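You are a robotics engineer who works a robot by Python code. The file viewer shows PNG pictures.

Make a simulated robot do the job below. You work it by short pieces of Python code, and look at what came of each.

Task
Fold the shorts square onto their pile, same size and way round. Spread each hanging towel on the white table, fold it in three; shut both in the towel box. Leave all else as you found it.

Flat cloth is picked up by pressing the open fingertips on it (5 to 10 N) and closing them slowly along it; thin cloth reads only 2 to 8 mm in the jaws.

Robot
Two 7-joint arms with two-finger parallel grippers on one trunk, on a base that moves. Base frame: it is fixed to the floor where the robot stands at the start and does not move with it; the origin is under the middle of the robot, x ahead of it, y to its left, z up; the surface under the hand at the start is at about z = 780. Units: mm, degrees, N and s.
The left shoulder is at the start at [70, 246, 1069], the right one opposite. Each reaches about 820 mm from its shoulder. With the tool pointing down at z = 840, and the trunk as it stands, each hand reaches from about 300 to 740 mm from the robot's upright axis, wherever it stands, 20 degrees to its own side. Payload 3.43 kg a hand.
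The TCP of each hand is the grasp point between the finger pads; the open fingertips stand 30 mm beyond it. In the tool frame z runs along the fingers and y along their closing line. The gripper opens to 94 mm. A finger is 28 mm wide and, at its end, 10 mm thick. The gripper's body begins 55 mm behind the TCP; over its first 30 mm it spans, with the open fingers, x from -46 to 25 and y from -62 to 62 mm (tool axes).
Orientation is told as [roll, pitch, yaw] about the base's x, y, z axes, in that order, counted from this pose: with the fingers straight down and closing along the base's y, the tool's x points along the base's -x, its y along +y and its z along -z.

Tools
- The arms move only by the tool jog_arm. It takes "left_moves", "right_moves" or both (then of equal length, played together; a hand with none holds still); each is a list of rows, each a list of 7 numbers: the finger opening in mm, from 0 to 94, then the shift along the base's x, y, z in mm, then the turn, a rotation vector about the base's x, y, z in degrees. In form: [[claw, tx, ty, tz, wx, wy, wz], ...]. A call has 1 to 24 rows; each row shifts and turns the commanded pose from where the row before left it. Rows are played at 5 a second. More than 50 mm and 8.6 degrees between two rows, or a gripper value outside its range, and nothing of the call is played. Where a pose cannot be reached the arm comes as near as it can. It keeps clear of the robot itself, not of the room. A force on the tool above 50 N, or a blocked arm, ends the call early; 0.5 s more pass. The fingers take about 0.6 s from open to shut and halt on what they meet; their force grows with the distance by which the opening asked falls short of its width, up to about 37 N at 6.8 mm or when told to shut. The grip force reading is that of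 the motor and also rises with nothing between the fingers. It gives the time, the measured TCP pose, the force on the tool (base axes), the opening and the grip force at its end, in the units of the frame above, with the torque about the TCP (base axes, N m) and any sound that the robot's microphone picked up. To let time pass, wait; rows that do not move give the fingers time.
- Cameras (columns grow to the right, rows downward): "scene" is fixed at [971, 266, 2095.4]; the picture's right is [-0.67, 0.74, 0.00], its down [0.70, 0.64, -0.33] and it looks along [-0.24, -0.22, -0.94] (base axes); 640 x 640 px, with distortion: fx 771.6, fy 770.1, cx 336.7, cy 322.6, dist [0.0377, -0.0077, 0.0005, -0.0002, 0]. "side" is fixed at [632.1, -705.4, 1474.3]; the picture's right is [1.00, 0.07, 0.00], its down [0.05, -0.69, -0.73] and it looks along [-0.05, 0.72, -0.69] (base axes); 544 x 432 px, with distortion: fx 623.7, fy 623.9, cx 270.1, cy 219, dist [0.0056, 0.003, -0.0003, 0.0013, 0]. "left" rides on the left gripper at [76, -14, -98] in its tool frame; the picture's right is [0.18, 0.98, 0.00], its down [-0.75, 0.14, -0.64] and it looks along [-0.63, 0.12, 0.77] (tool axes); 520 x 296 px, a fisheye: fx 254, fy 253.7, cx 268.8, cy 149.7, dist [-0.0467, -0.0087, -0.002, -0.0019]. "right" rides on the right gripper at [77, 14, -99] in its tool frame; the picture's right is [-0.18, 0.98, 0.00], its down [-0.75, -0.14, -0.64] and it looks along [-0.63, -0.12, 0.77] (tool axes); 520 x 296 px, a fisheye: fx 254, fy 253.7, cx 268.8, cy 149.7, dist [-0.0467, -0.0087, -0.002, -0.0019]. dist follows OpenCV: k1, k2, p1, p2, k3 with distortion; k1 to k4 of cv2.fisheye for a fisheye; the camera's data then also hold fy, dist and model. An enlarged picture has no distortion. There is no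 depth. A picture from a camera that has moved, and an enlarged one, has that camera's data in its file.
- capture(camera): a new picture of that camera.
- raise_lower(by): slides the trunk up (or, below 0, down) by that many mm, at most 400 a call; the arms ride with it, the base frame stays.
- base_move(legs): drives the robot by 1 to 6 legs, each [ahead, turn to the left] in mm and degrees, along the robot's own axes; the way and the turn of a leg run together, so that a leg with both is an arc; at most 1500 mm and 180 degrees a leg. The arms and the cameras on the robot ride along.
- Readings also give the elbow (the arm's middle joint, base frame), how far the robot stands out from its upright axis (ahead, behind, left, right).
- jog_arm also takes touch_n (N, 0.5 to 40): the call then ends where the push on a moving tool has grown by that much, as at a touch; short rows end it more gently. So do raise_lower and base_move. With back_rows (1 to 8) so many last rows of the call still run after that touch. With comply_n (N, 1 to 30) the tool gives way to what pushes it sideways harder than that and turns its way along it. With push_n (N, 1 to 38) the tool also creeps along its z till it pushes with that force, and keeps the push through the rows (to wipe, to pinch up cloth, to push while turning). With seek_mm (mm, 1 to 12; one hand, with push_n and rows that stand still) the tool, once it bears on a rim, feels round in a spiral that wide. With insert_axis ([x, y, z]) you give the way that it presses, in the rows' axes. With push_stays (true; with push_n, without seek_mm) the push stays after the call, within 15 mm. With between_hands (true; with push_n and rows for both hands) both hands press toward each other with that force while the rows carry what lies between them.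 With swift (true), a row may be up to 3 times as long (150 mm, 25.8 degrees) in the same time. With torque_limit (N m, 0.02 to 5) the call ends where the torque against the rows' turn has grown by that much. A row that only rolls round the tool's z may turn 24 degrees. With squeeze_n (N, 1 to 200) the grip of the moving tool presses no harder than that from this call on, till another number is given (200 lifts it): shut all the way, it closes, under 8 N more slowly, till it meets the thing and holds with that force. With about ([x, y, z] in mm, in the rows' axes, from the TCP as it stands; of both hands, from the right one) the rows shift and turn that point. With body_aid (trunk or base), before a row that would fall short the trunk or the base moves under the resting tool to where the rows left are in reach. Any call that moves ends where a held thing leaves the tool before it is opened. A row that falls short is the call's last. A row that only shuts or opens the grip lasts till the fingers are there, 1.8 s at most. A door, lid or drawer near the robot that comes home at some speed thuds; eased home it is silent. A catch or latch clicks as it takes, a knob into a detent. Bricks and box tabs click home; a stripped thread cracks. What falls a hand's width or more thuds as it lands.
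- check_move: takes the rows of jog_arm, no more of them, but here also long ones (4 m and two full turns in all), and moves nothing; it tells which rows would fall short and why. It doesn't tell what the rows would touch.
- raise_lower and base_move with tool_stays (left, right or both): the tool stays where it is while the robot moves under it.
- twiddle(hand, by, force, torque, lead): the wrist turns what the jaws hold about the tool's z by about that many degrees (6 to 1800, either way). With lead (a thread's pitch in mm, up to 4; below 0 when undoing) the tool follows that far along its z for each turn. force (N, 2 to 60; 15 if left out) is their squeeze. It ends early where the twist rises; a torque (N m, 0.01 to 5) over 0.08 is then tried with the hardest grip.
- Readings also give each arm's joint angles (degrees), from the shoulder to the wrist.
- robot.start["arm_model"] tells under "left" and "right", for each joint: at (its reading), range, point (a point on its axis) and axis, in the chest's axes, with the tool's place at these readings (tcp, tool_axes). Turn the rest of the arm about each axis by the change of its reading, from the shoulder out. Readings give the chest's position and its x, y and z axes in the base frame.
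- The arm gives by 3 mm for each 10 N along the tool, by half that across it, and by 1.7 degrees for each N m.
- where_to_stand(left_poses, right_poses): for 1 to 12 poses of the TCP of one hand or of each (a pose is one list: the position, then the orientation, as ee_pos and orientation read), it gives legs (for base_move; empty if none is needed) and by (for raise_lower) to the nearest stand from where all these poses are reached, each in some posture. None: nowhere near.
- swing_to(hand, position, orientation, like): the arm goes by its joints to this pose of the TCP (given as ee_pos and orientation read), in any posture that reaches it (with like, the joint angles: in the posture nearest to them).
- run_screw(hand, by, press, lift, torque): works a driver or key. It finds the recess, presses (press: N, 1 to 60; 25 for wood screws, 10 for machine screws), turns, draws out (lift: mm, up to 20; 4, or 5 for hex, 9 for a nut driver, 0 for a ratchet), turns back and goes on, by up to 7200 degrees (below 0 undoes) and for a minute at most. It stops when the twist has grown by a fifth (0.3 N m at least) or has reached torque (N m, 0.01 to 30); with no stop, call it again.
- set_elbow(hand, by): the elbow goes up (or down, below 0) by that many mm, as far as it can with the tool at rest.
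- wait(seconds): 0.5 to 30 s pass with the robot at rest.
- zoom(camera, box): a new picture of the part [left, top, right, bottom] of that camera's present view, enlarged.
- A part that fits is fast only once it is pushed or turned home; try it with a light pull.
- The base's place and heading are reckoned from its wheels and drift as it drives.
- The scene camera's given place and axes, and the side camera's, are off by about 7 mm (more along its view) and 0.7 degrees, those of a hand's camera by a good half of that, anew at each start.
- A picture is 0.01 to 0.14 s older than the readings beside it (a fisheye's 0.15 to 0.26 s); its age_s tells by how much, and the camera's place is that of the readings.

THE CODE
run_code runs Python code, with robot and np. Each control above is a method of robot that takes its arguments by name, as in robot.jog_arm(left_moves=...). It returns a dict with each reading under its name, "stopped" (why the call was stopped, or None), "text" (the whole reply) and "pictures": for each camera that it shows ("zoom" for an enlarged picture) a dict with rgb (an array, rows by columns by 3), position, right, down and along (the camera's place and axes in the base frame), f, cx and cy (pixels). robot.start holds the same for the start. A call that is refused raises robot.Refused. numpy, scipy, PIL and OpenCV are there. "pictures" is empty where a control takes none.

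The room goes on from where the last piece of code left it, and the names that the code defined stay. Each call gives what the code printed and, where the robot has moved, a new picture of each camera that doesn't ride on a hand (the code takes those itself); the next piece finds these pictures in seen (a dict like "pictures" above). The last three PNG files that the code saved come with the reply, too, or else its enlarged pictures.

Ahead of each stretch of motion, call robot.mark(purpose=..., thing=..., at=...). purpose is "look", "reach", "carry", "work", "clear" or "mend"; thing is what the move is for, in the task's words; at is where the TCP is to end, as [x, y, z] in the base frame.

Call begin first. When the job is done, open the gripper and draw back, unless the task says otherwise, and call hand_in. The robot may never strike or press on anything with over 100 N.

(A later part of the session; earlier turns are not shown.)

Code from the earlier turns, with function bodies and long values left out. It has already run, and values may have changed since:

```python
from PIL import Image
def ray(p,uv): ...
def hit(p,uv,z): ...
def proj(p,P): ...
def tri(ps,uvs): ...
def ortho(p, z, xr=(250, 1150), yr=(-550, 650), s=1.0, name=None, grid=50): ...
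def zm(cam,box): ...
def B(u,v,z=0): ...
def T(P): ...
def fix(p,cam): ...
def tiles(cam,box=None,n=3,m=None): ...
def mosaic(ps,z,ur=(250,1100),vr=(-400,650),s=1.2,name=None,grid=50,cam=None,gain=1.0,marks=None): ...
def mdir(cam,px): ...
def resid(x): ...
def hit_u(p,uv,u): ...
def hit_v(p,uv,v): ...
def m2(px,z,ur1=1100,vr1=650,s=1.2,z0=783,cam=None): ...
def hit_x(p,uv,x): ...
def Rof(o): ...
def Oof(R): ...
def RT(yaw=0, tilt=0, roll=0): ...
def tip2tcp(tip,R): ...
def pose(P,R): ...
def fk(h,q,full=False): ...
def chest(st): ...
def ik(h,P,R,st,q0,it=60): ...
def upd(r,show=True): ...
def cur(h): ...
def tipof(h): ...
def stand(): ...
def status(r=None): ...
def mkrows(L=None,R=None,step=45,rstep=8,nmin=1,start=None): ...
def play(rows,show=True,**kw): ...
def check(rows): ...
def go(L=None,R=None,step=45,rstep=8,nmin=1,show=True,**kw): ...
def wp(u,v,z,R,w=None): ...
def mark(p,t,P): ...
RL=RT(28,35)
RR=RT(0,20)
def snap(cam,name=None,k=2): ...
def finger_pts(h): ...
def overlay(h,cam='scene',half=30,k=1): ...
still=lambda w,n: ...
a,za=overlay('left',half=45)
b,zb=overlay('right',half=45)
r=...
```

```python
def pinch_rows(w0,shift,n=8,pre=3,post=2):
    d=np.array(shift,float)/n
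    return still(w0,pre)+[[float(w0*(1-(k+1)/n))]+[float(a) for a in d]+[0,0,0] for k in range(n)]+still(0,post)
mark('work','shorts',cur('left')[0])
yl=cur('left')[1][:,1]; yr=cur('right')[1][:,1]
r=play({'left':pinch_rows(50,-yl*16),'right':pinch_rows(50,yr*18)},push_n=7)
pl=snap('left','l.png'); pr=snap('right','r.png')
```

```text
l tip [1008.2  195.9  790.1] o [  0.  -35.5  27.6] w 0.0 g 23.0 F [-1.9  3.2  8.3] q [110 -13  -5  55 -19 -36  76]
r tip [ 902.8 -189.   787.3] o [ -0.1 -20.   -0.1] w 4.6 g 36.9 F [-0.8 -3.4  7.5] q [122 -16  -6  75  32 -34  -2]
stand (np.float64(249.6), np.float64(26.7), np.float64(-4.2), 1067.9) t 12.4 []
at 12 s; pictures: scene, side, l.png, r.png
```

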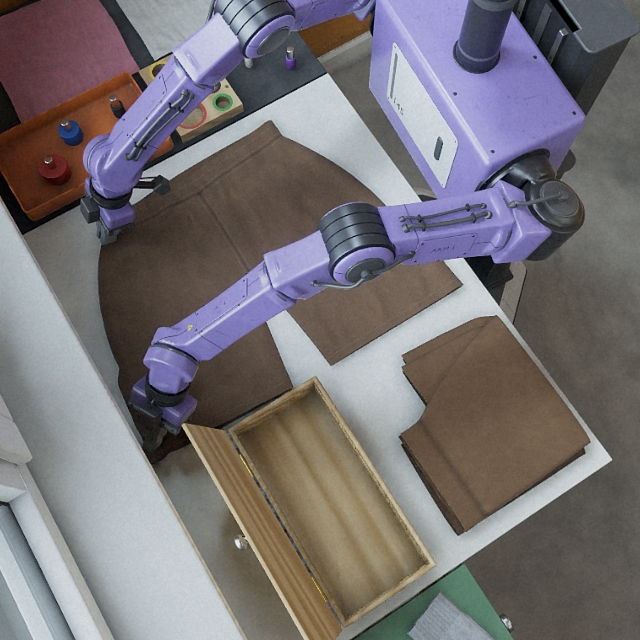

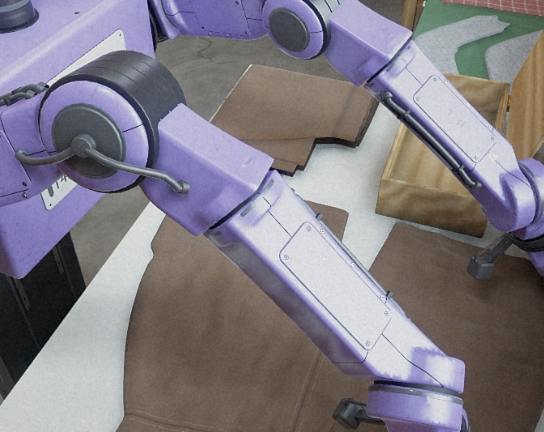

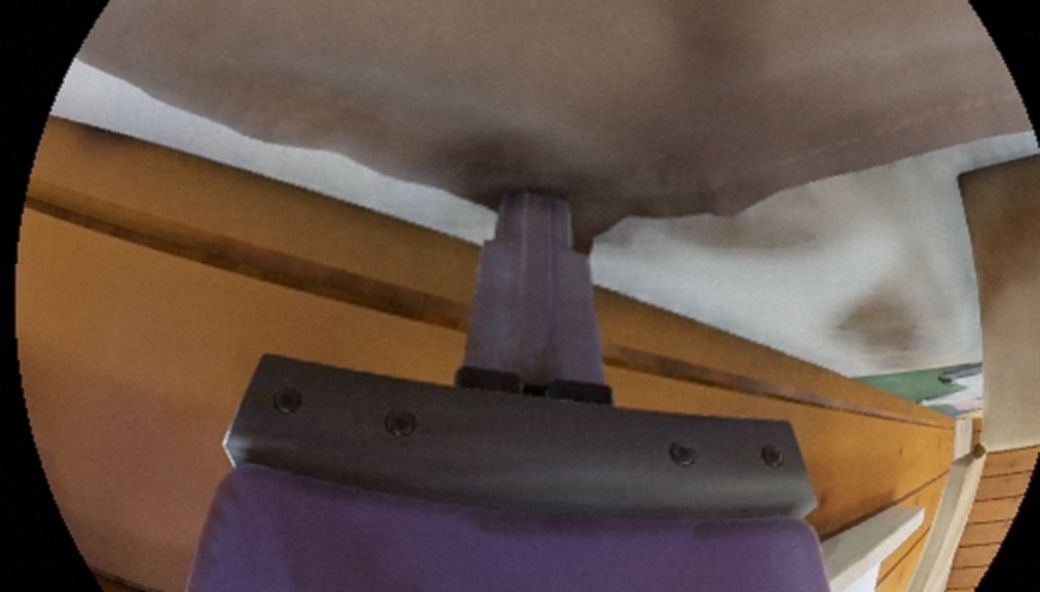

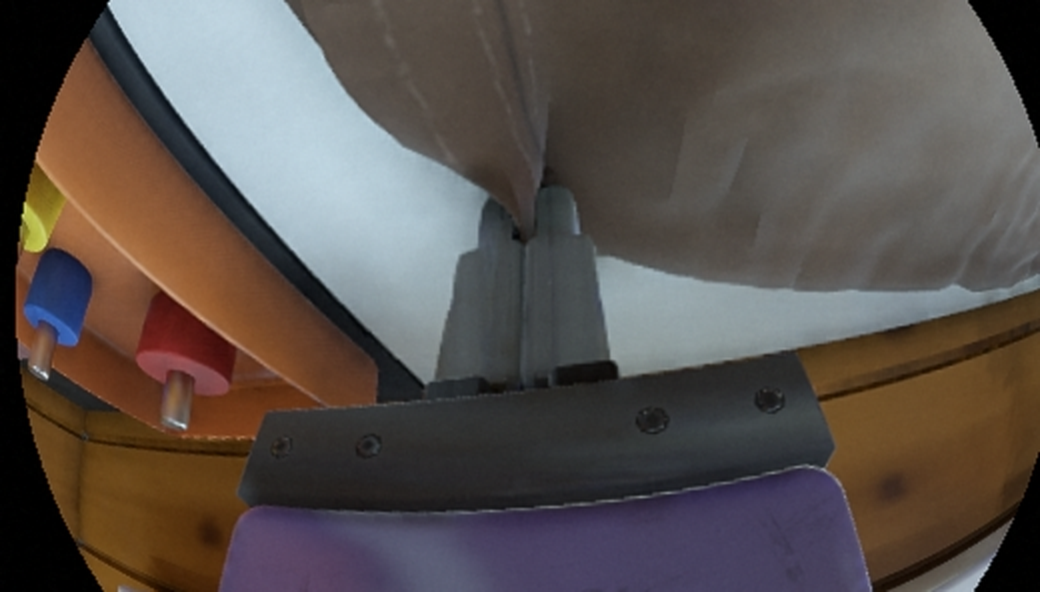

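```python
def table_view(name='o1.png',z=783,ur=(300,1080),vr=(-330,650),s=1.25,gain=1.3,marks=None,n=4):
    t=tiles('scene',n=n); mosaic(t,z,ur=ur,vr=vr,s=s,name=name,cam='scene',gain=gain,marks=marks); return t
_=table_view()
a,za=overlay('left',half=45)
b=mosaic(pl,783,ur=(880,1080),vr=(100,300),s=3.2,gain=1.3)
Image.fromarray(np.hstack([a,b])).save('m2.png')
```

```text
at 12 s; pictures: o1.png, m2.png
```

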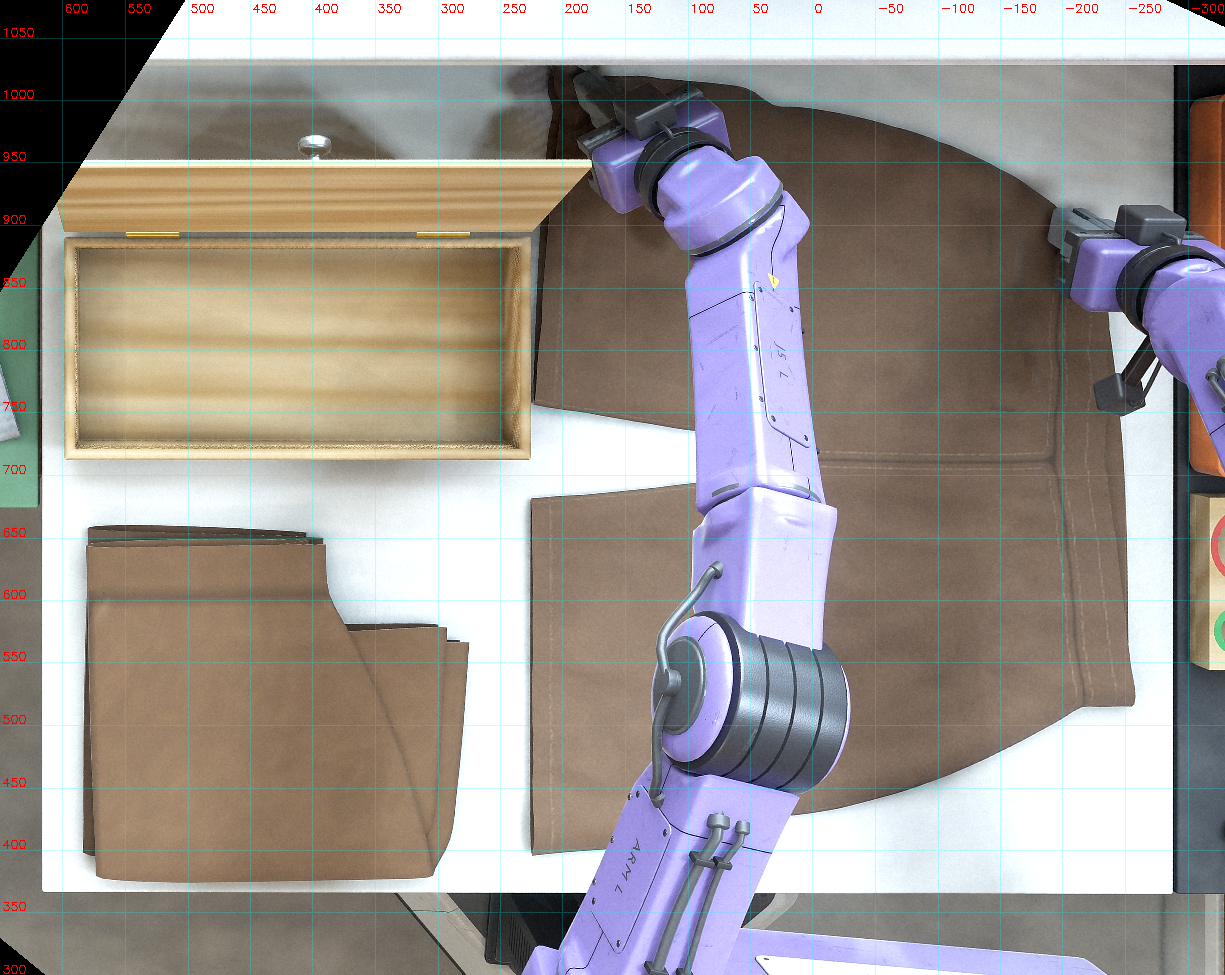

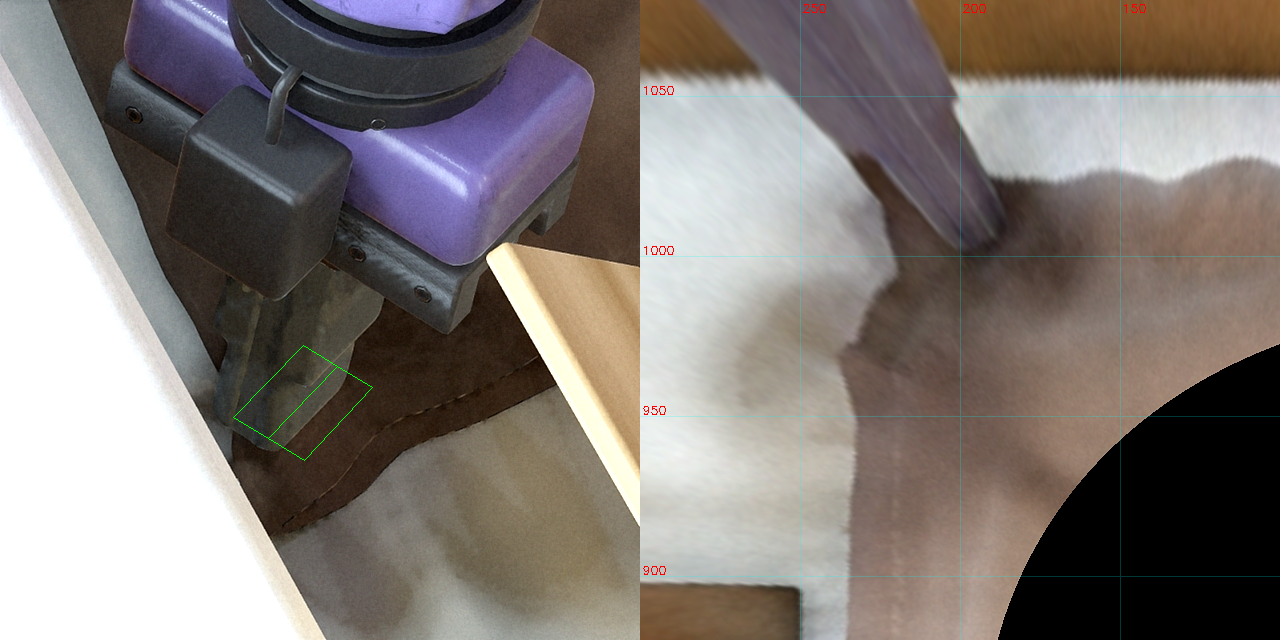

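```python
RL=RT(8,28)
mark('mend','shorts',tip2tcp(B(1012,190,789),RL))
rows=mkrows(L=[wp(1007,195,806,RT(22,33),20),wp(1010,190,803,RL,80)],step=15,rstep=6)
check(rows); play(rows)
pl=snap('left','l.png')
a,za=overlay('left',half=45)
b=mosaic(pl,783,ur=(880,1080),vr=(100,300),s=3.2,gain=1.3,marks=[[T(f[0])[:2],T(f[1])[:2]] for f in finger_pts('left')])
Image.fromarray(np.hstack([a,b])).save('m3.png')
```

```text
5 rows: every row is in reach
l tip [1011.1  189.8  799. ] o [ -0.2 -27.5   8.4] w 80.0 g 0.1 F [-1.3  1.6  1.6] q [111   0  11  54 -20 -39  46]
r tip [ 903.3 -188.7  787.2] o [ -0.1 -19.9  -0.1] w 4.6 g 36.7 F [-1.5 -3.   8.5] q [122 -16  -6  75  32 -34  -1]
stand (np.float64(250.5), np.float64(26.9), np.float64(-4.2), 1067.9) t 14.8 []
at 15 s; pictures: scene, side, l.png, m3.png
```

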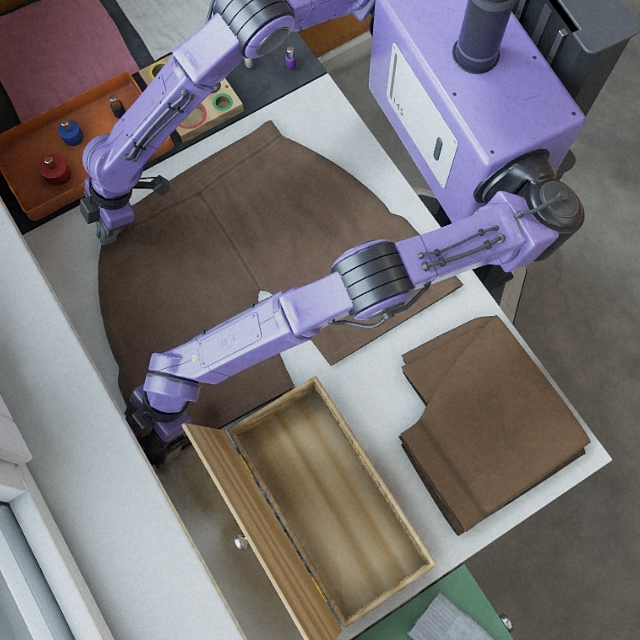

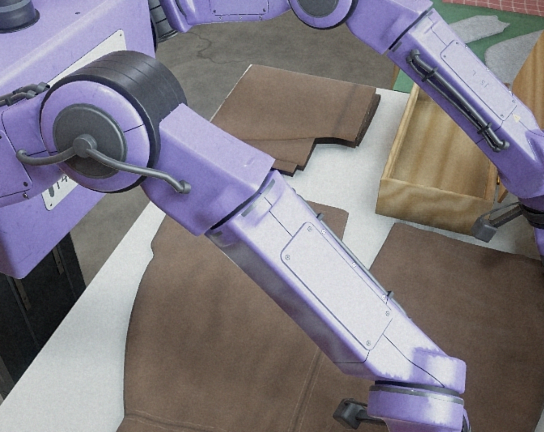

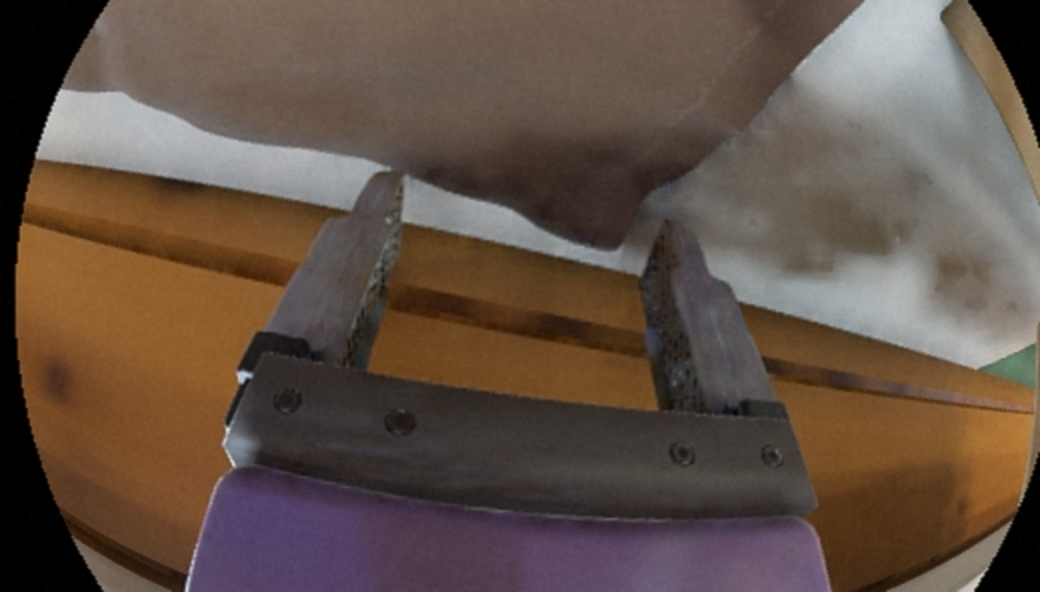

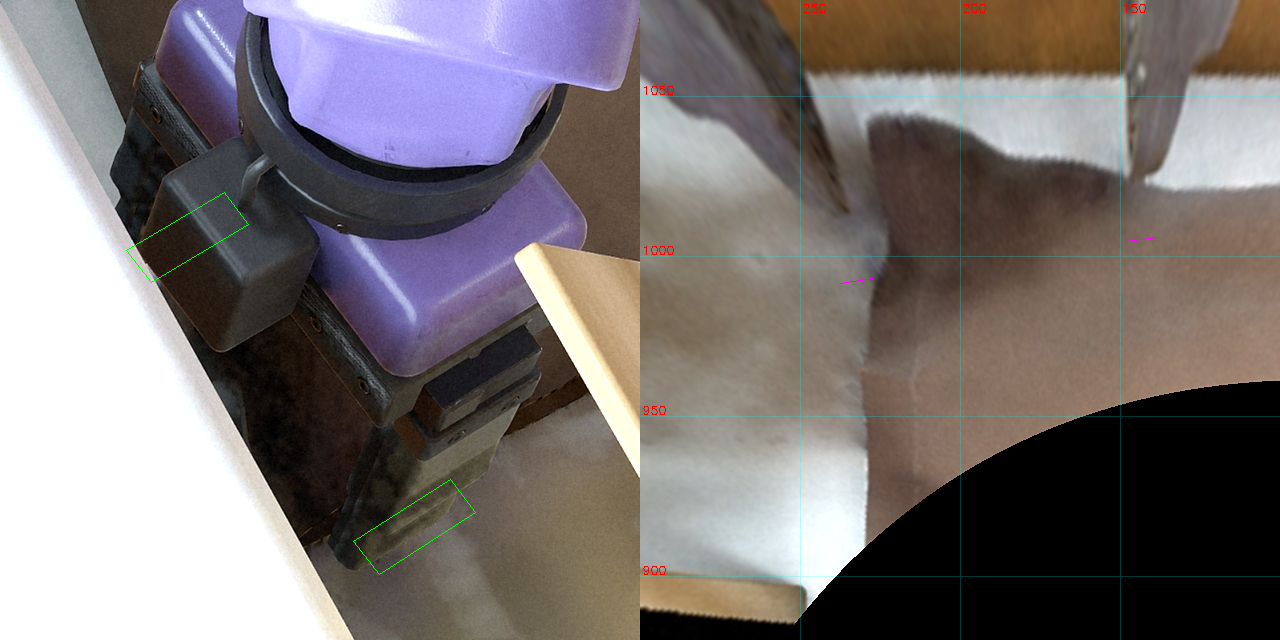

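```python
r=go(L=[wp(1004,188,792,RL,80),wp(1004,188,776,RL,80)],step=4,touch_n=4)
yl=cur('left')[1][:,1]
r=play({'left':pinch_rows(80,-yl*14,n=12)},push_n=8)
pl=snap('left','l.png')
```

```text
STOPPED: stopped in row 6 (left hand): the force on the tool changed by as much as was asked; the commanded pose now lies on the row's line, as far along as the tool got
l tip [1004.8  187.3  788.8] o [  0.  -27.9   7.8] w 80.0 g 0.1 F [-0.4  1.9  3.5] q [112  -1   9  56 -21 -36  46]
r tip [ 903.4 -189.   787.6] o [  0.  -19.9   0. ] w 4.6 g 36.6 F [-0.5 -1.2  3.6] q [122 -16  -6  75  32 -34  -2]
stand (np.float64(250.9), np.float64(26.8), np.float64(-4.2), 1067.8) t 16.6 []
l tip [1007.7  173.3  788.7] o [  0.1 -28.1   7.9] w 6.8 g 28.9 F [-2.1  1.5  7.8] q [110  -2   9  54 -20 -38  47]
r tip [ 903.3 -188.9  787.7] o [  0.1 -20.   -0.1] w 4.6 g 37.3 F [ 0.3 -0.   3.1] q [122 -16  -6  75  32 -34  -2]
stand (np.float64(250.4), np.float64(26.8), np.float64(-4.2), 1067.9) t 20.1 []
at 20 s; pictures: scene, side, l.png
```

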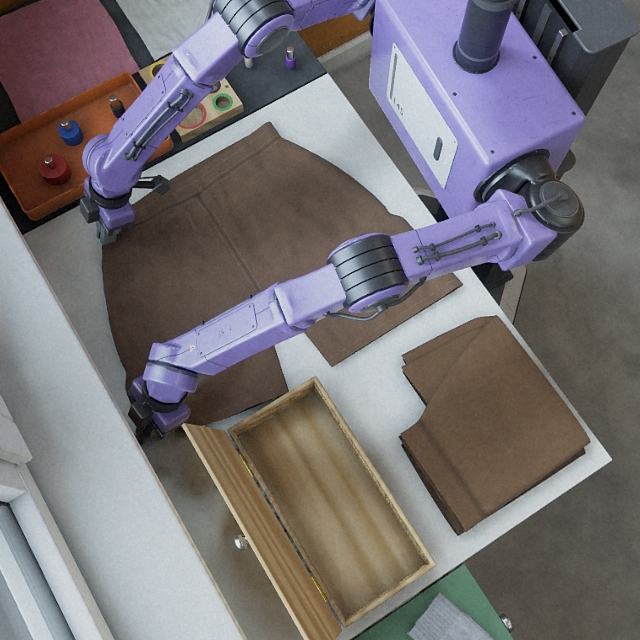

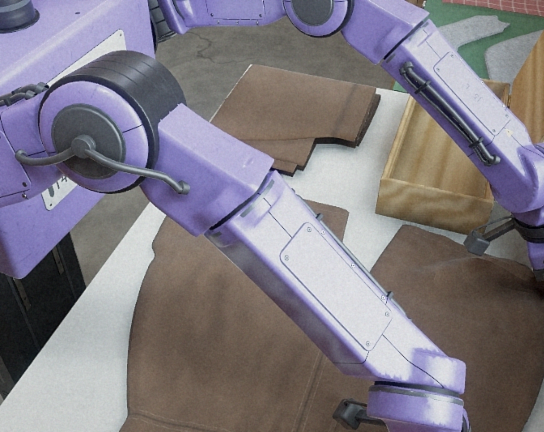

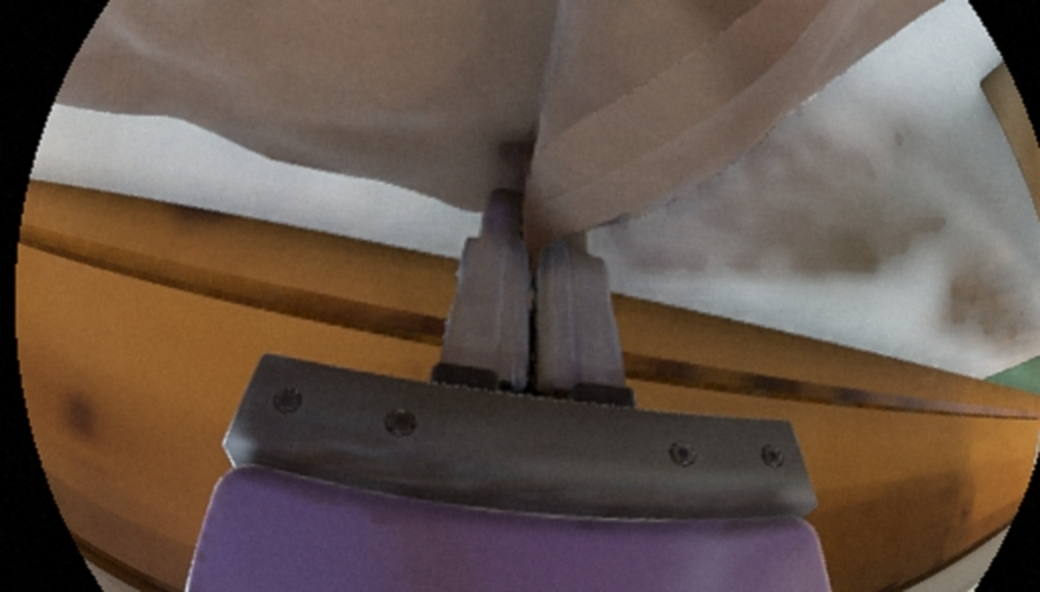

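```python
mark('work','shorts',B(865,160,1000))
rows=mkrows(L=[wp(985,166,835,RT(7,28)),wp(925,160,915,RT(4,28)),wp(865,160,965,RT(0,28))],R=[wp(897,-189,812,RT(0,20)),wp(880,-192,848,RT(0,22)),wp(860,-194,872,RT(0,24))],step=30)
check(rows); play(rows)
pl=snap('left','l.png'); pr=snap('right','r.png')
```

```text
9 rows: every row is in reach
l tip [864.2 160.1 961.8] o [  0.  -28.1   0.2] w 6.7 g 29.3 F [-1.   0.6  0.8] q [156   2  14 101 -19 -36  45]
r tip [ 861.  -193.8  870.7] o [ -0.3 -23.6   0.2] w 4.6 g 36.4 F [-0.  -0.6  0.7] q [142 -13   0  94  27 -29  -3]
stand (np.float64(251.5), np.float64(26.8), np.float64(-4.2), 1067.6) t 23.3 []
at 23 s; pictures: scene, side, l.png, r.png
```

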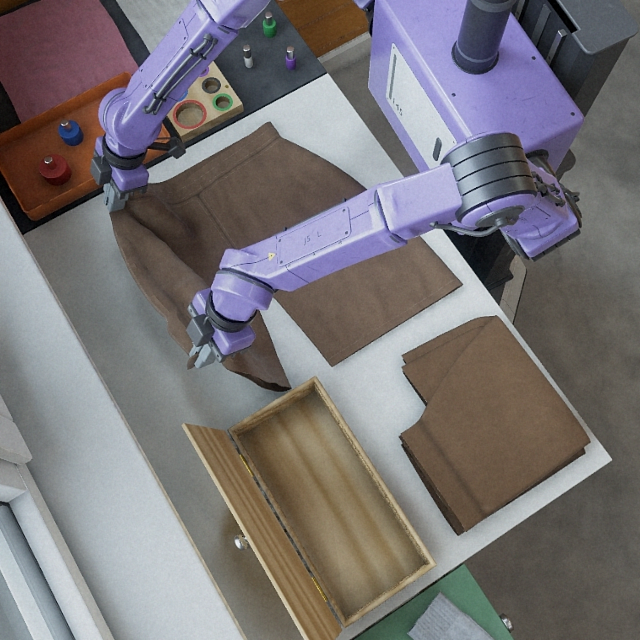

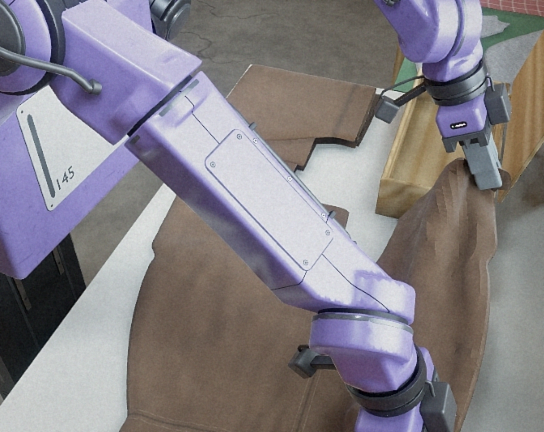

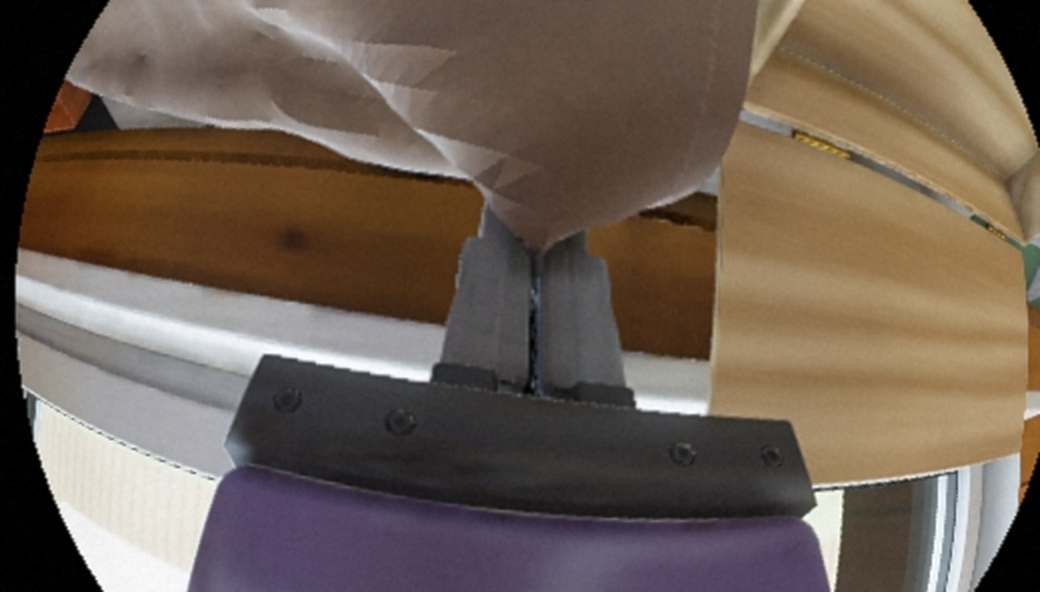

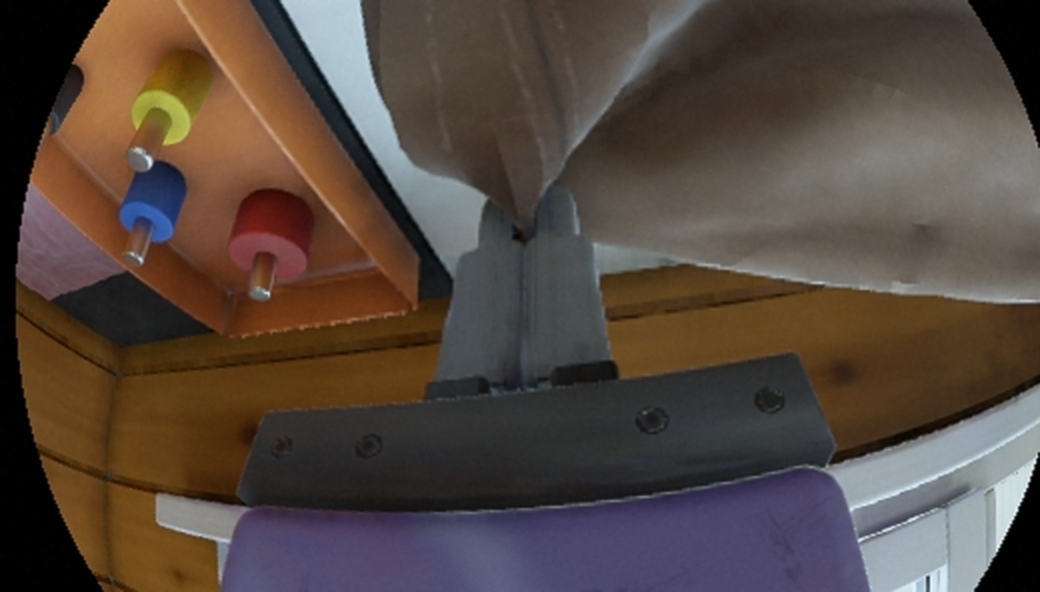

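```python
rows=mkrows(L=[wp(790,166,1020,RT(0,32)),wp(715,172,1045,RT(0,36))],R=[wp(795,-196,920,RT(0,28)),wp(715,-197,942,RT(0,32))],step=30)
t=check(rows)
```

```text
7 rows: every row is in reach
at 23 s; pictures: scene, side
```

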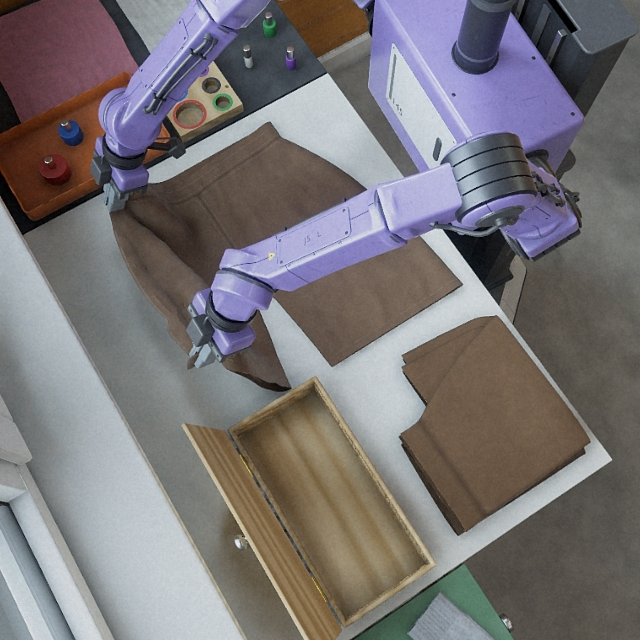

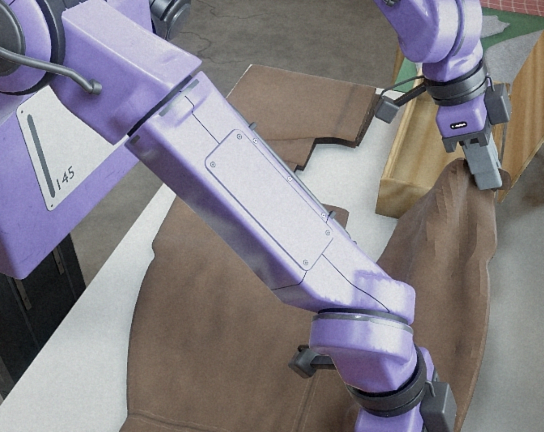

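```python
mark('work','shorts',tip2tcp(B(715,172,1045),RT(0,36)))
play(rows)
r=upd(robot.base_move(legs=[[-280,0]],tool_stays='both'))
pl=snap('left','l.png'); pr=snap('right','r.png')
_=table_view()
```

```text
l tip [ 715.7  171.  1046. ] o [ -0.1 -36.2  -0.4] w 6.7 g 28.8 F [-0.9 -3.5 -0.5] q [170  46  42 133 -56 -74  95]
r tip [ 715.1 -196.   942.5] o [  0.5 -32.4   0. ] w 4.6 g 37.1 F [0.  2.9 2.6] q [145  57  46 134 -78 -72  91]
stand (np.float64(252.1), np.float64(26.4), np.float64(-4.2), 1068.1) t 27.1 []
l tip [ 709.8  179.8 1045.7] o [  0.  -35.8   0.3] w 6.7 g 29.1 F [-1.  -3.8 -0.7] q [128  20  51  64 -53 -68  61]
r tip [ 713.7 -187.3  943.2] o [  0.4 -32.4   0.6] w 4.6 g 37.2 F [-0.3  2.8  2.3] q [112  22  59  58 -59 -63  46]
stand (np.float64(-31.0), np.float64(48.2), np.float64(-3.7), 1067.9) t 33.4 []
at 34 s; pictures: scene, side, l.png, r.png, o1.png
```

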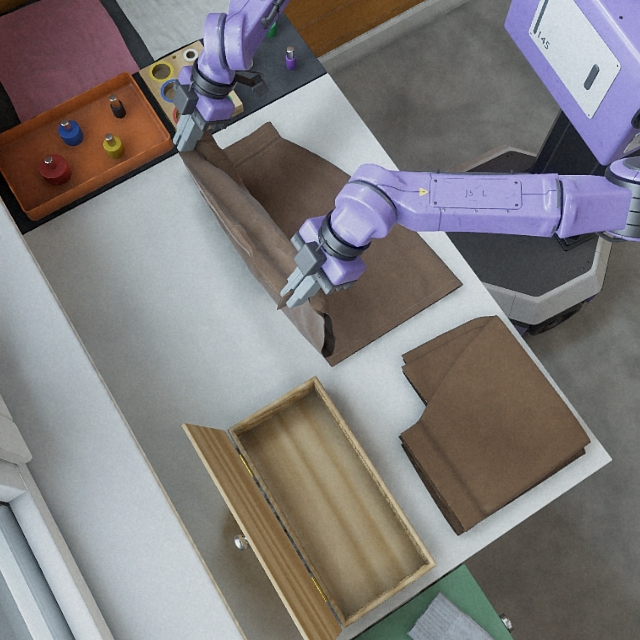

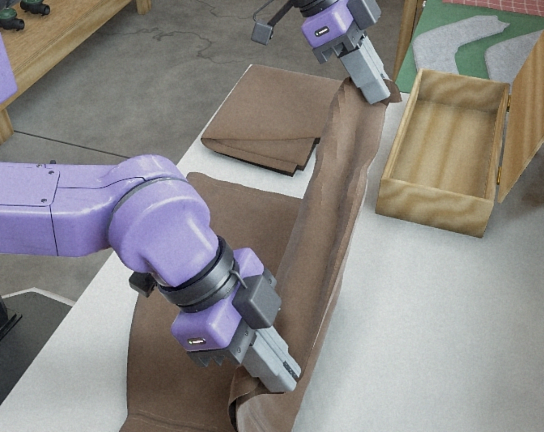

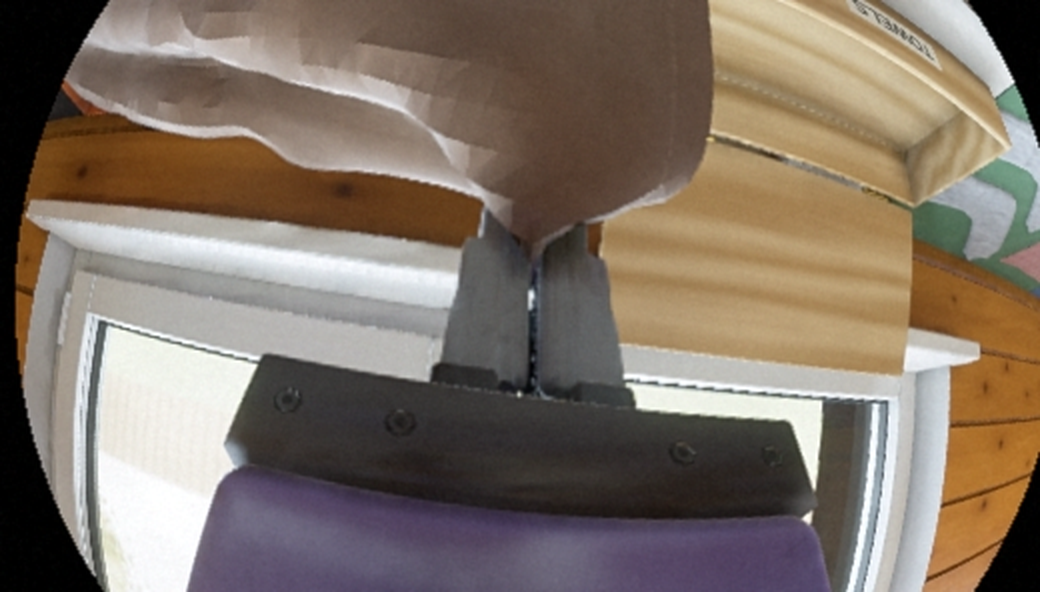

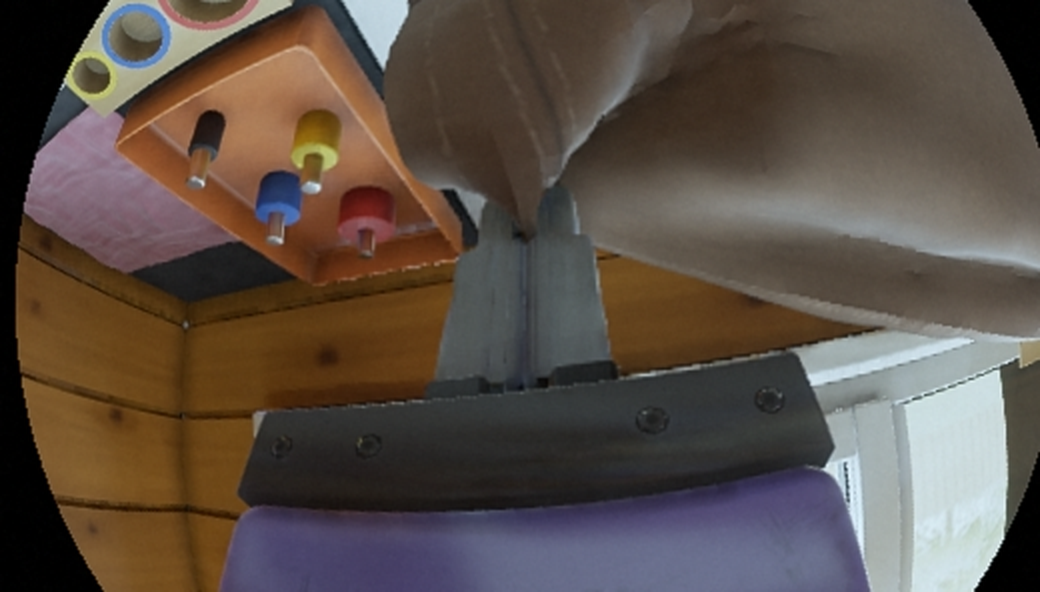

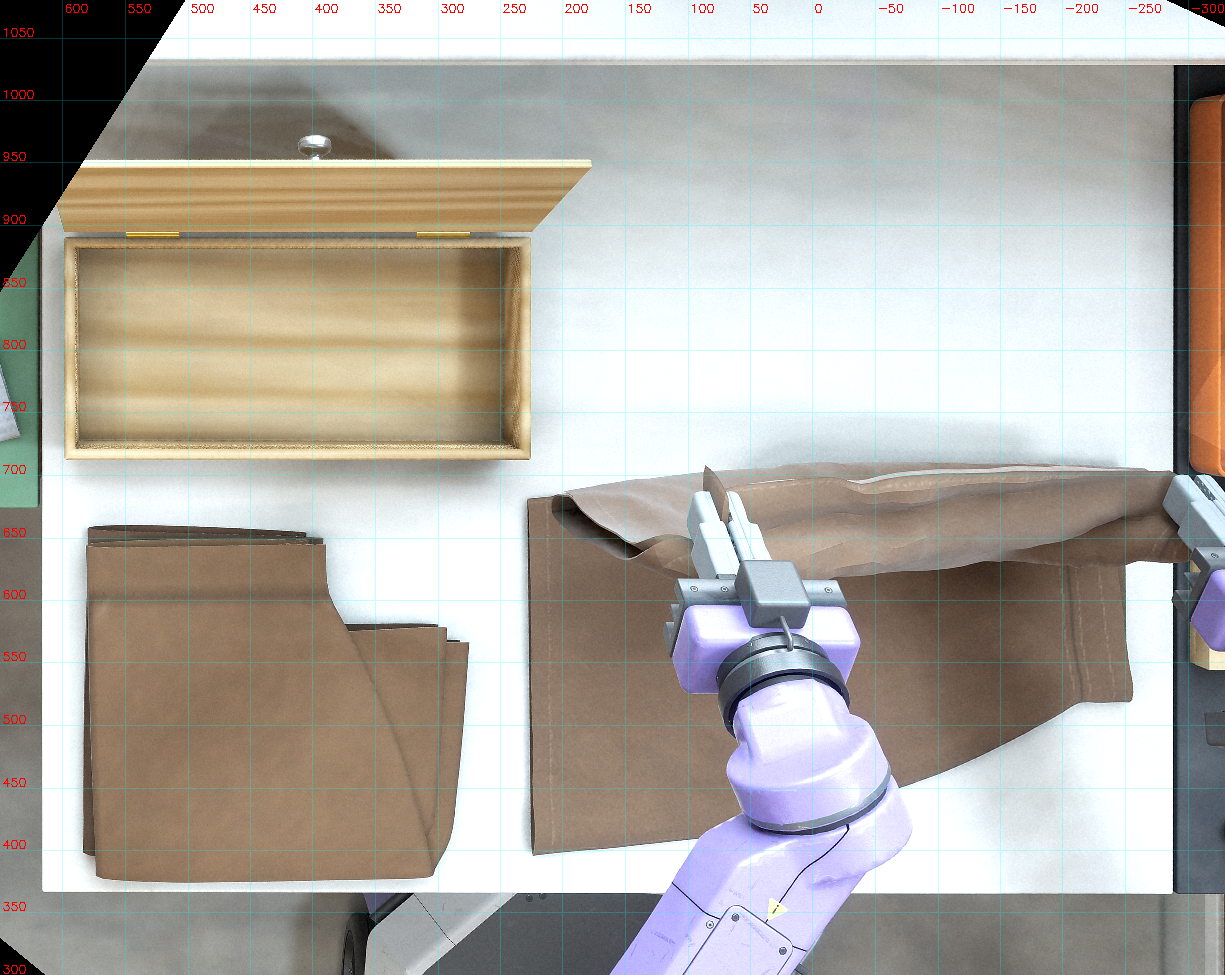

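```python
a,za=overlay('left',half=45);b,zb=overlay('right',half=45)
Image.fromarray(np.hstack([a,b])).save('m4.png')
rows=mkrows(L=[wp(620,172,1025,RT(0,44)),wp(530,168,950,RT(0,55)),wp(468,164,860,RT(0,66))],R=[wp(655,-191,928,RT(0,38)),wp(598,-193,885,RT(0,44)),wp(562,-195,836,RT(0,50))],step=30)
t=check(rows)
if 'every row' in t:
    mark('work','shorts',tip2tcp(B(468,164,860),RT(0,66)))
    play(rows)
    pl=snap('left'); pr=snap('right')
    Image.fromarray(np.vstack([pl['rgb'],pr['rgb']])).resize((1040,1184),Image.LANCZOS).save('lr.png')
    _=table_view()
```

```text
13 rows: every row is in reach
l tip [468.4 163.3 859.9] o [  0.1 -66.    0. ] w 6.7 g 29.3 F [-1.9  1.1  3.3] q [ 123   27   35  140 -130  -99  168]
r tip [ 562.5 -194.8  836.7] o [ -0.1 -49.8   0.2] w 4.6 g 37.5 F [-0.7 -1.1  2.8] q [ 118   48   42  116 -132  -52  110]
stand (np.float64(-31.1), np.float64(48.2), np.float64(-3.7), 1068.0) t 37.6 []
at 38 s; pictures: scene, side, m4.png, lr.png, o1.png
```

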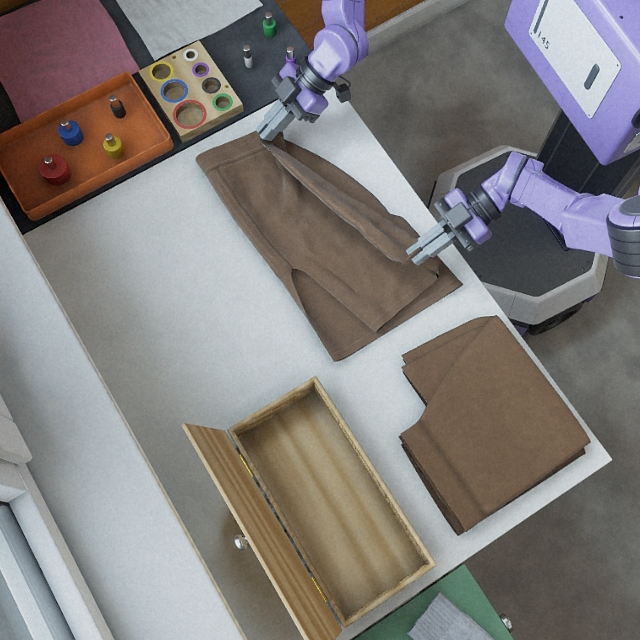

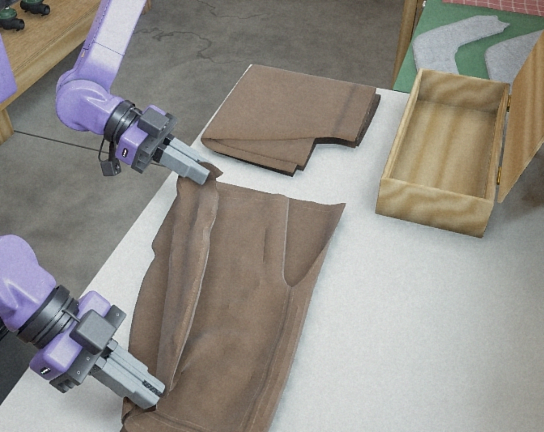

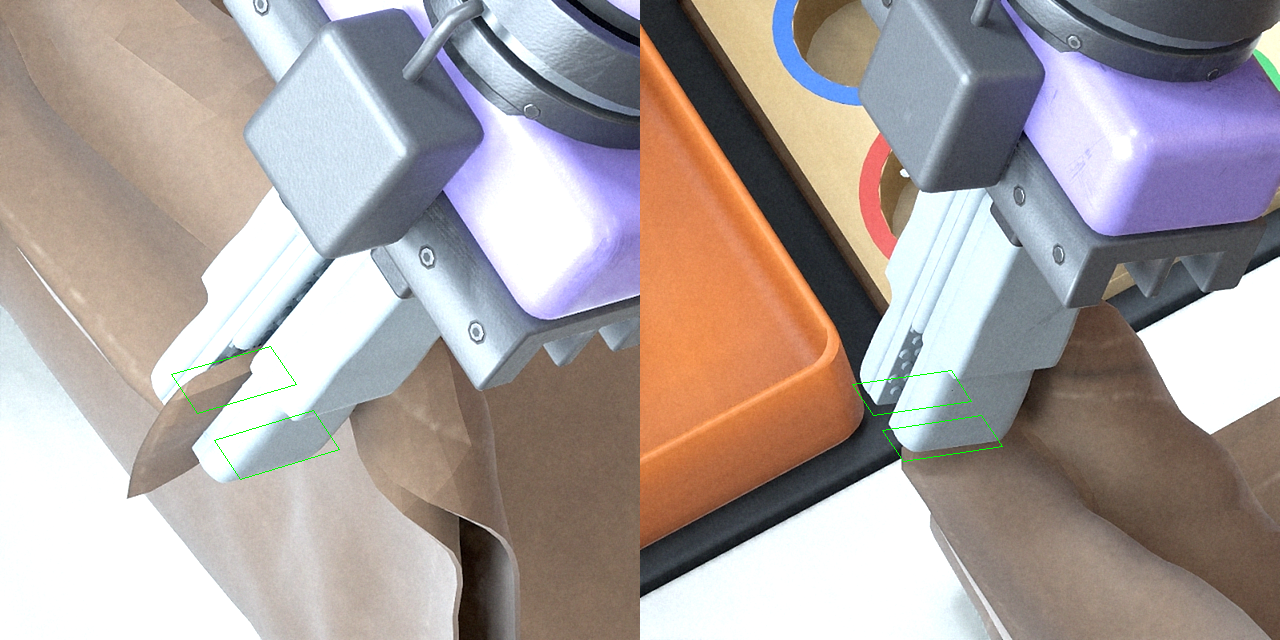

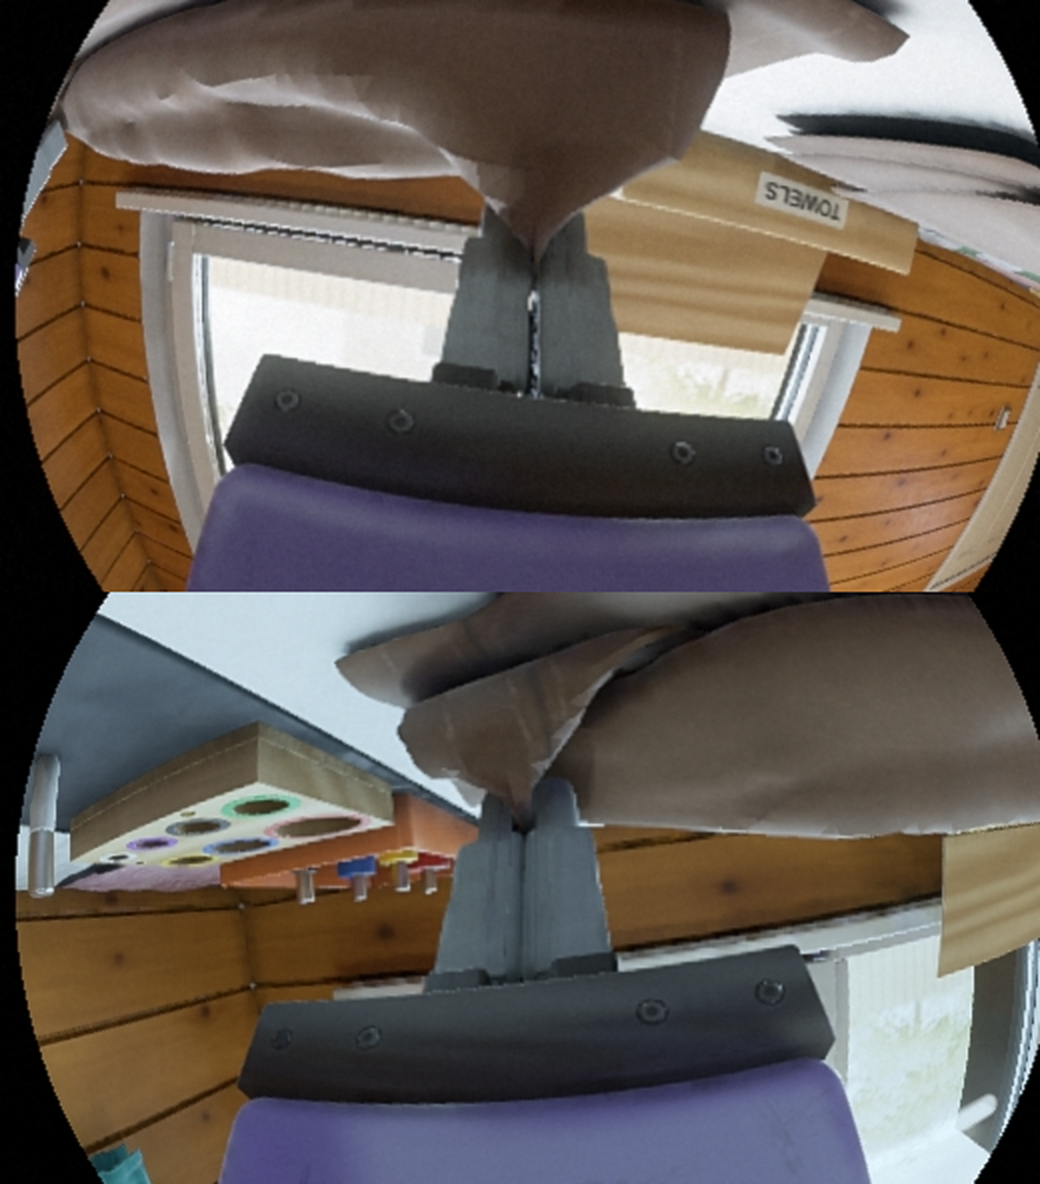

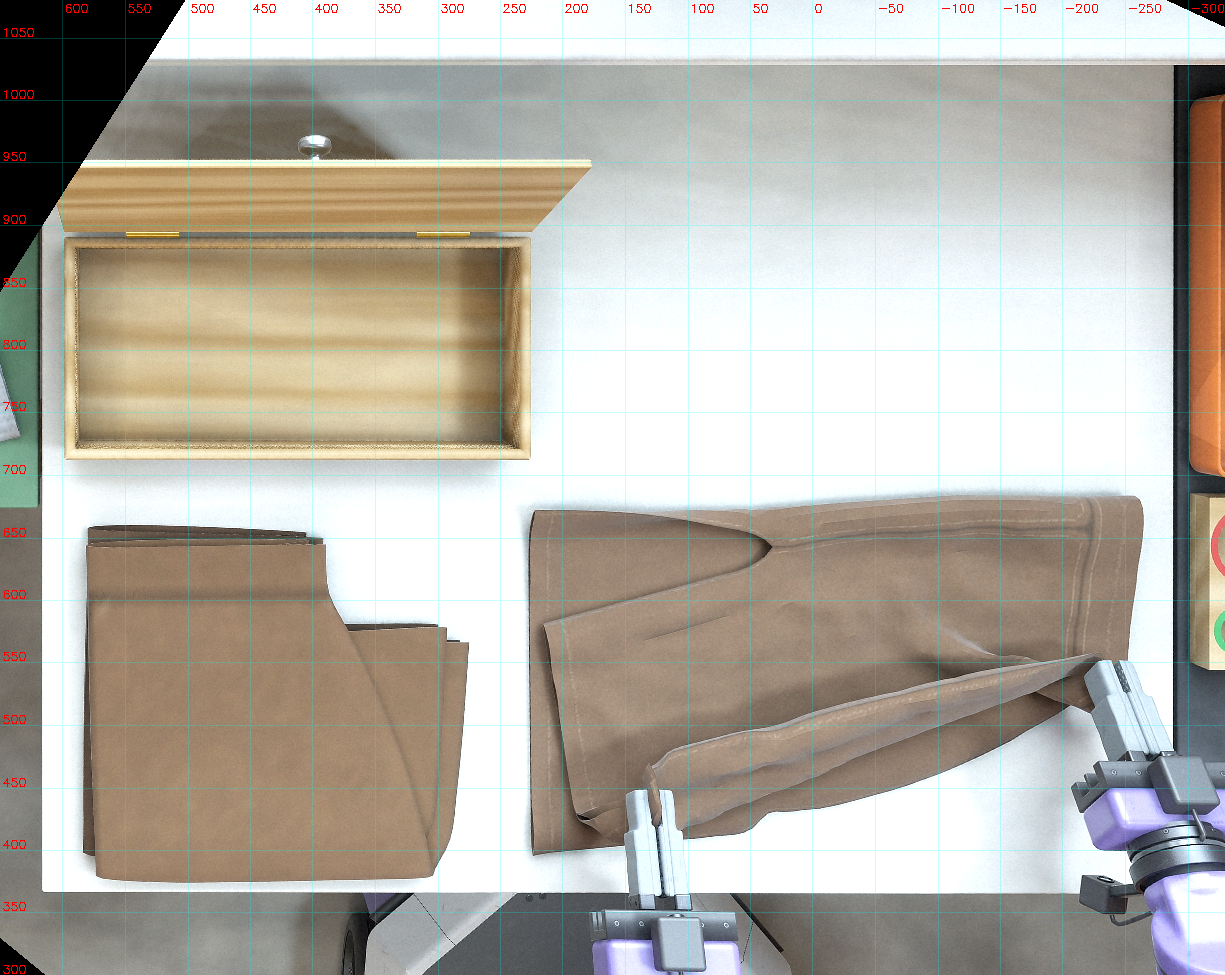

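```python
zt=zm('right',[20,220,140,296]); Image.fromarray(zt['rgb']).save('teal.png')
z0=785
Lw=[wp(560,168,z0+165,RT(0,62)),wp(680,172,z0+268,RT(0,56)),wp(778,174,z0+246,RT(0,52)),wp(715,174,z0+222,RT(0,54)),wp(635,174,z0+143,RT(0,58))]
Rw=[wp(620,-192,z0+108,RT(0,49)),wp(700,-190,z0+176,RT(0,47)),wp(776,-190,z0+152,RT(0,45)),wp(722,-190,z0+135,RT(0,47)),wp(668,-191,z0+84,RT(0,49))]
rows=mkrows(L=Lw,R=Rw,step=30)
t=check(rows)
if 'every row' in t:
    mark('mend','shorts',Lw[-1][0])
    play(rows)
    _=table_view()
```

```text
22 rows: every row is in reach
l tip [635.  174.2 927.4] o [ -0.2 -57.9   0. ] w 6.7 g 29.6 F [-2.   1.6  2.9] q [ 130   30   39  109 -122  -56  124]
r tip [ 668.6 -191.2  868.9] o [  0.3 -49.3  -0.1] w 4.6 g 36.7 F [ 0.1 -1.7  2.5] q [ 117   32   42   91 -114  -38   92]
stand (np.float64(-30.7), np.float64(48.3), np.float64(-3.7), 1068.1) t 42.9 []
at 43 s; pictures: scene, side, teal.png, o1.png
```

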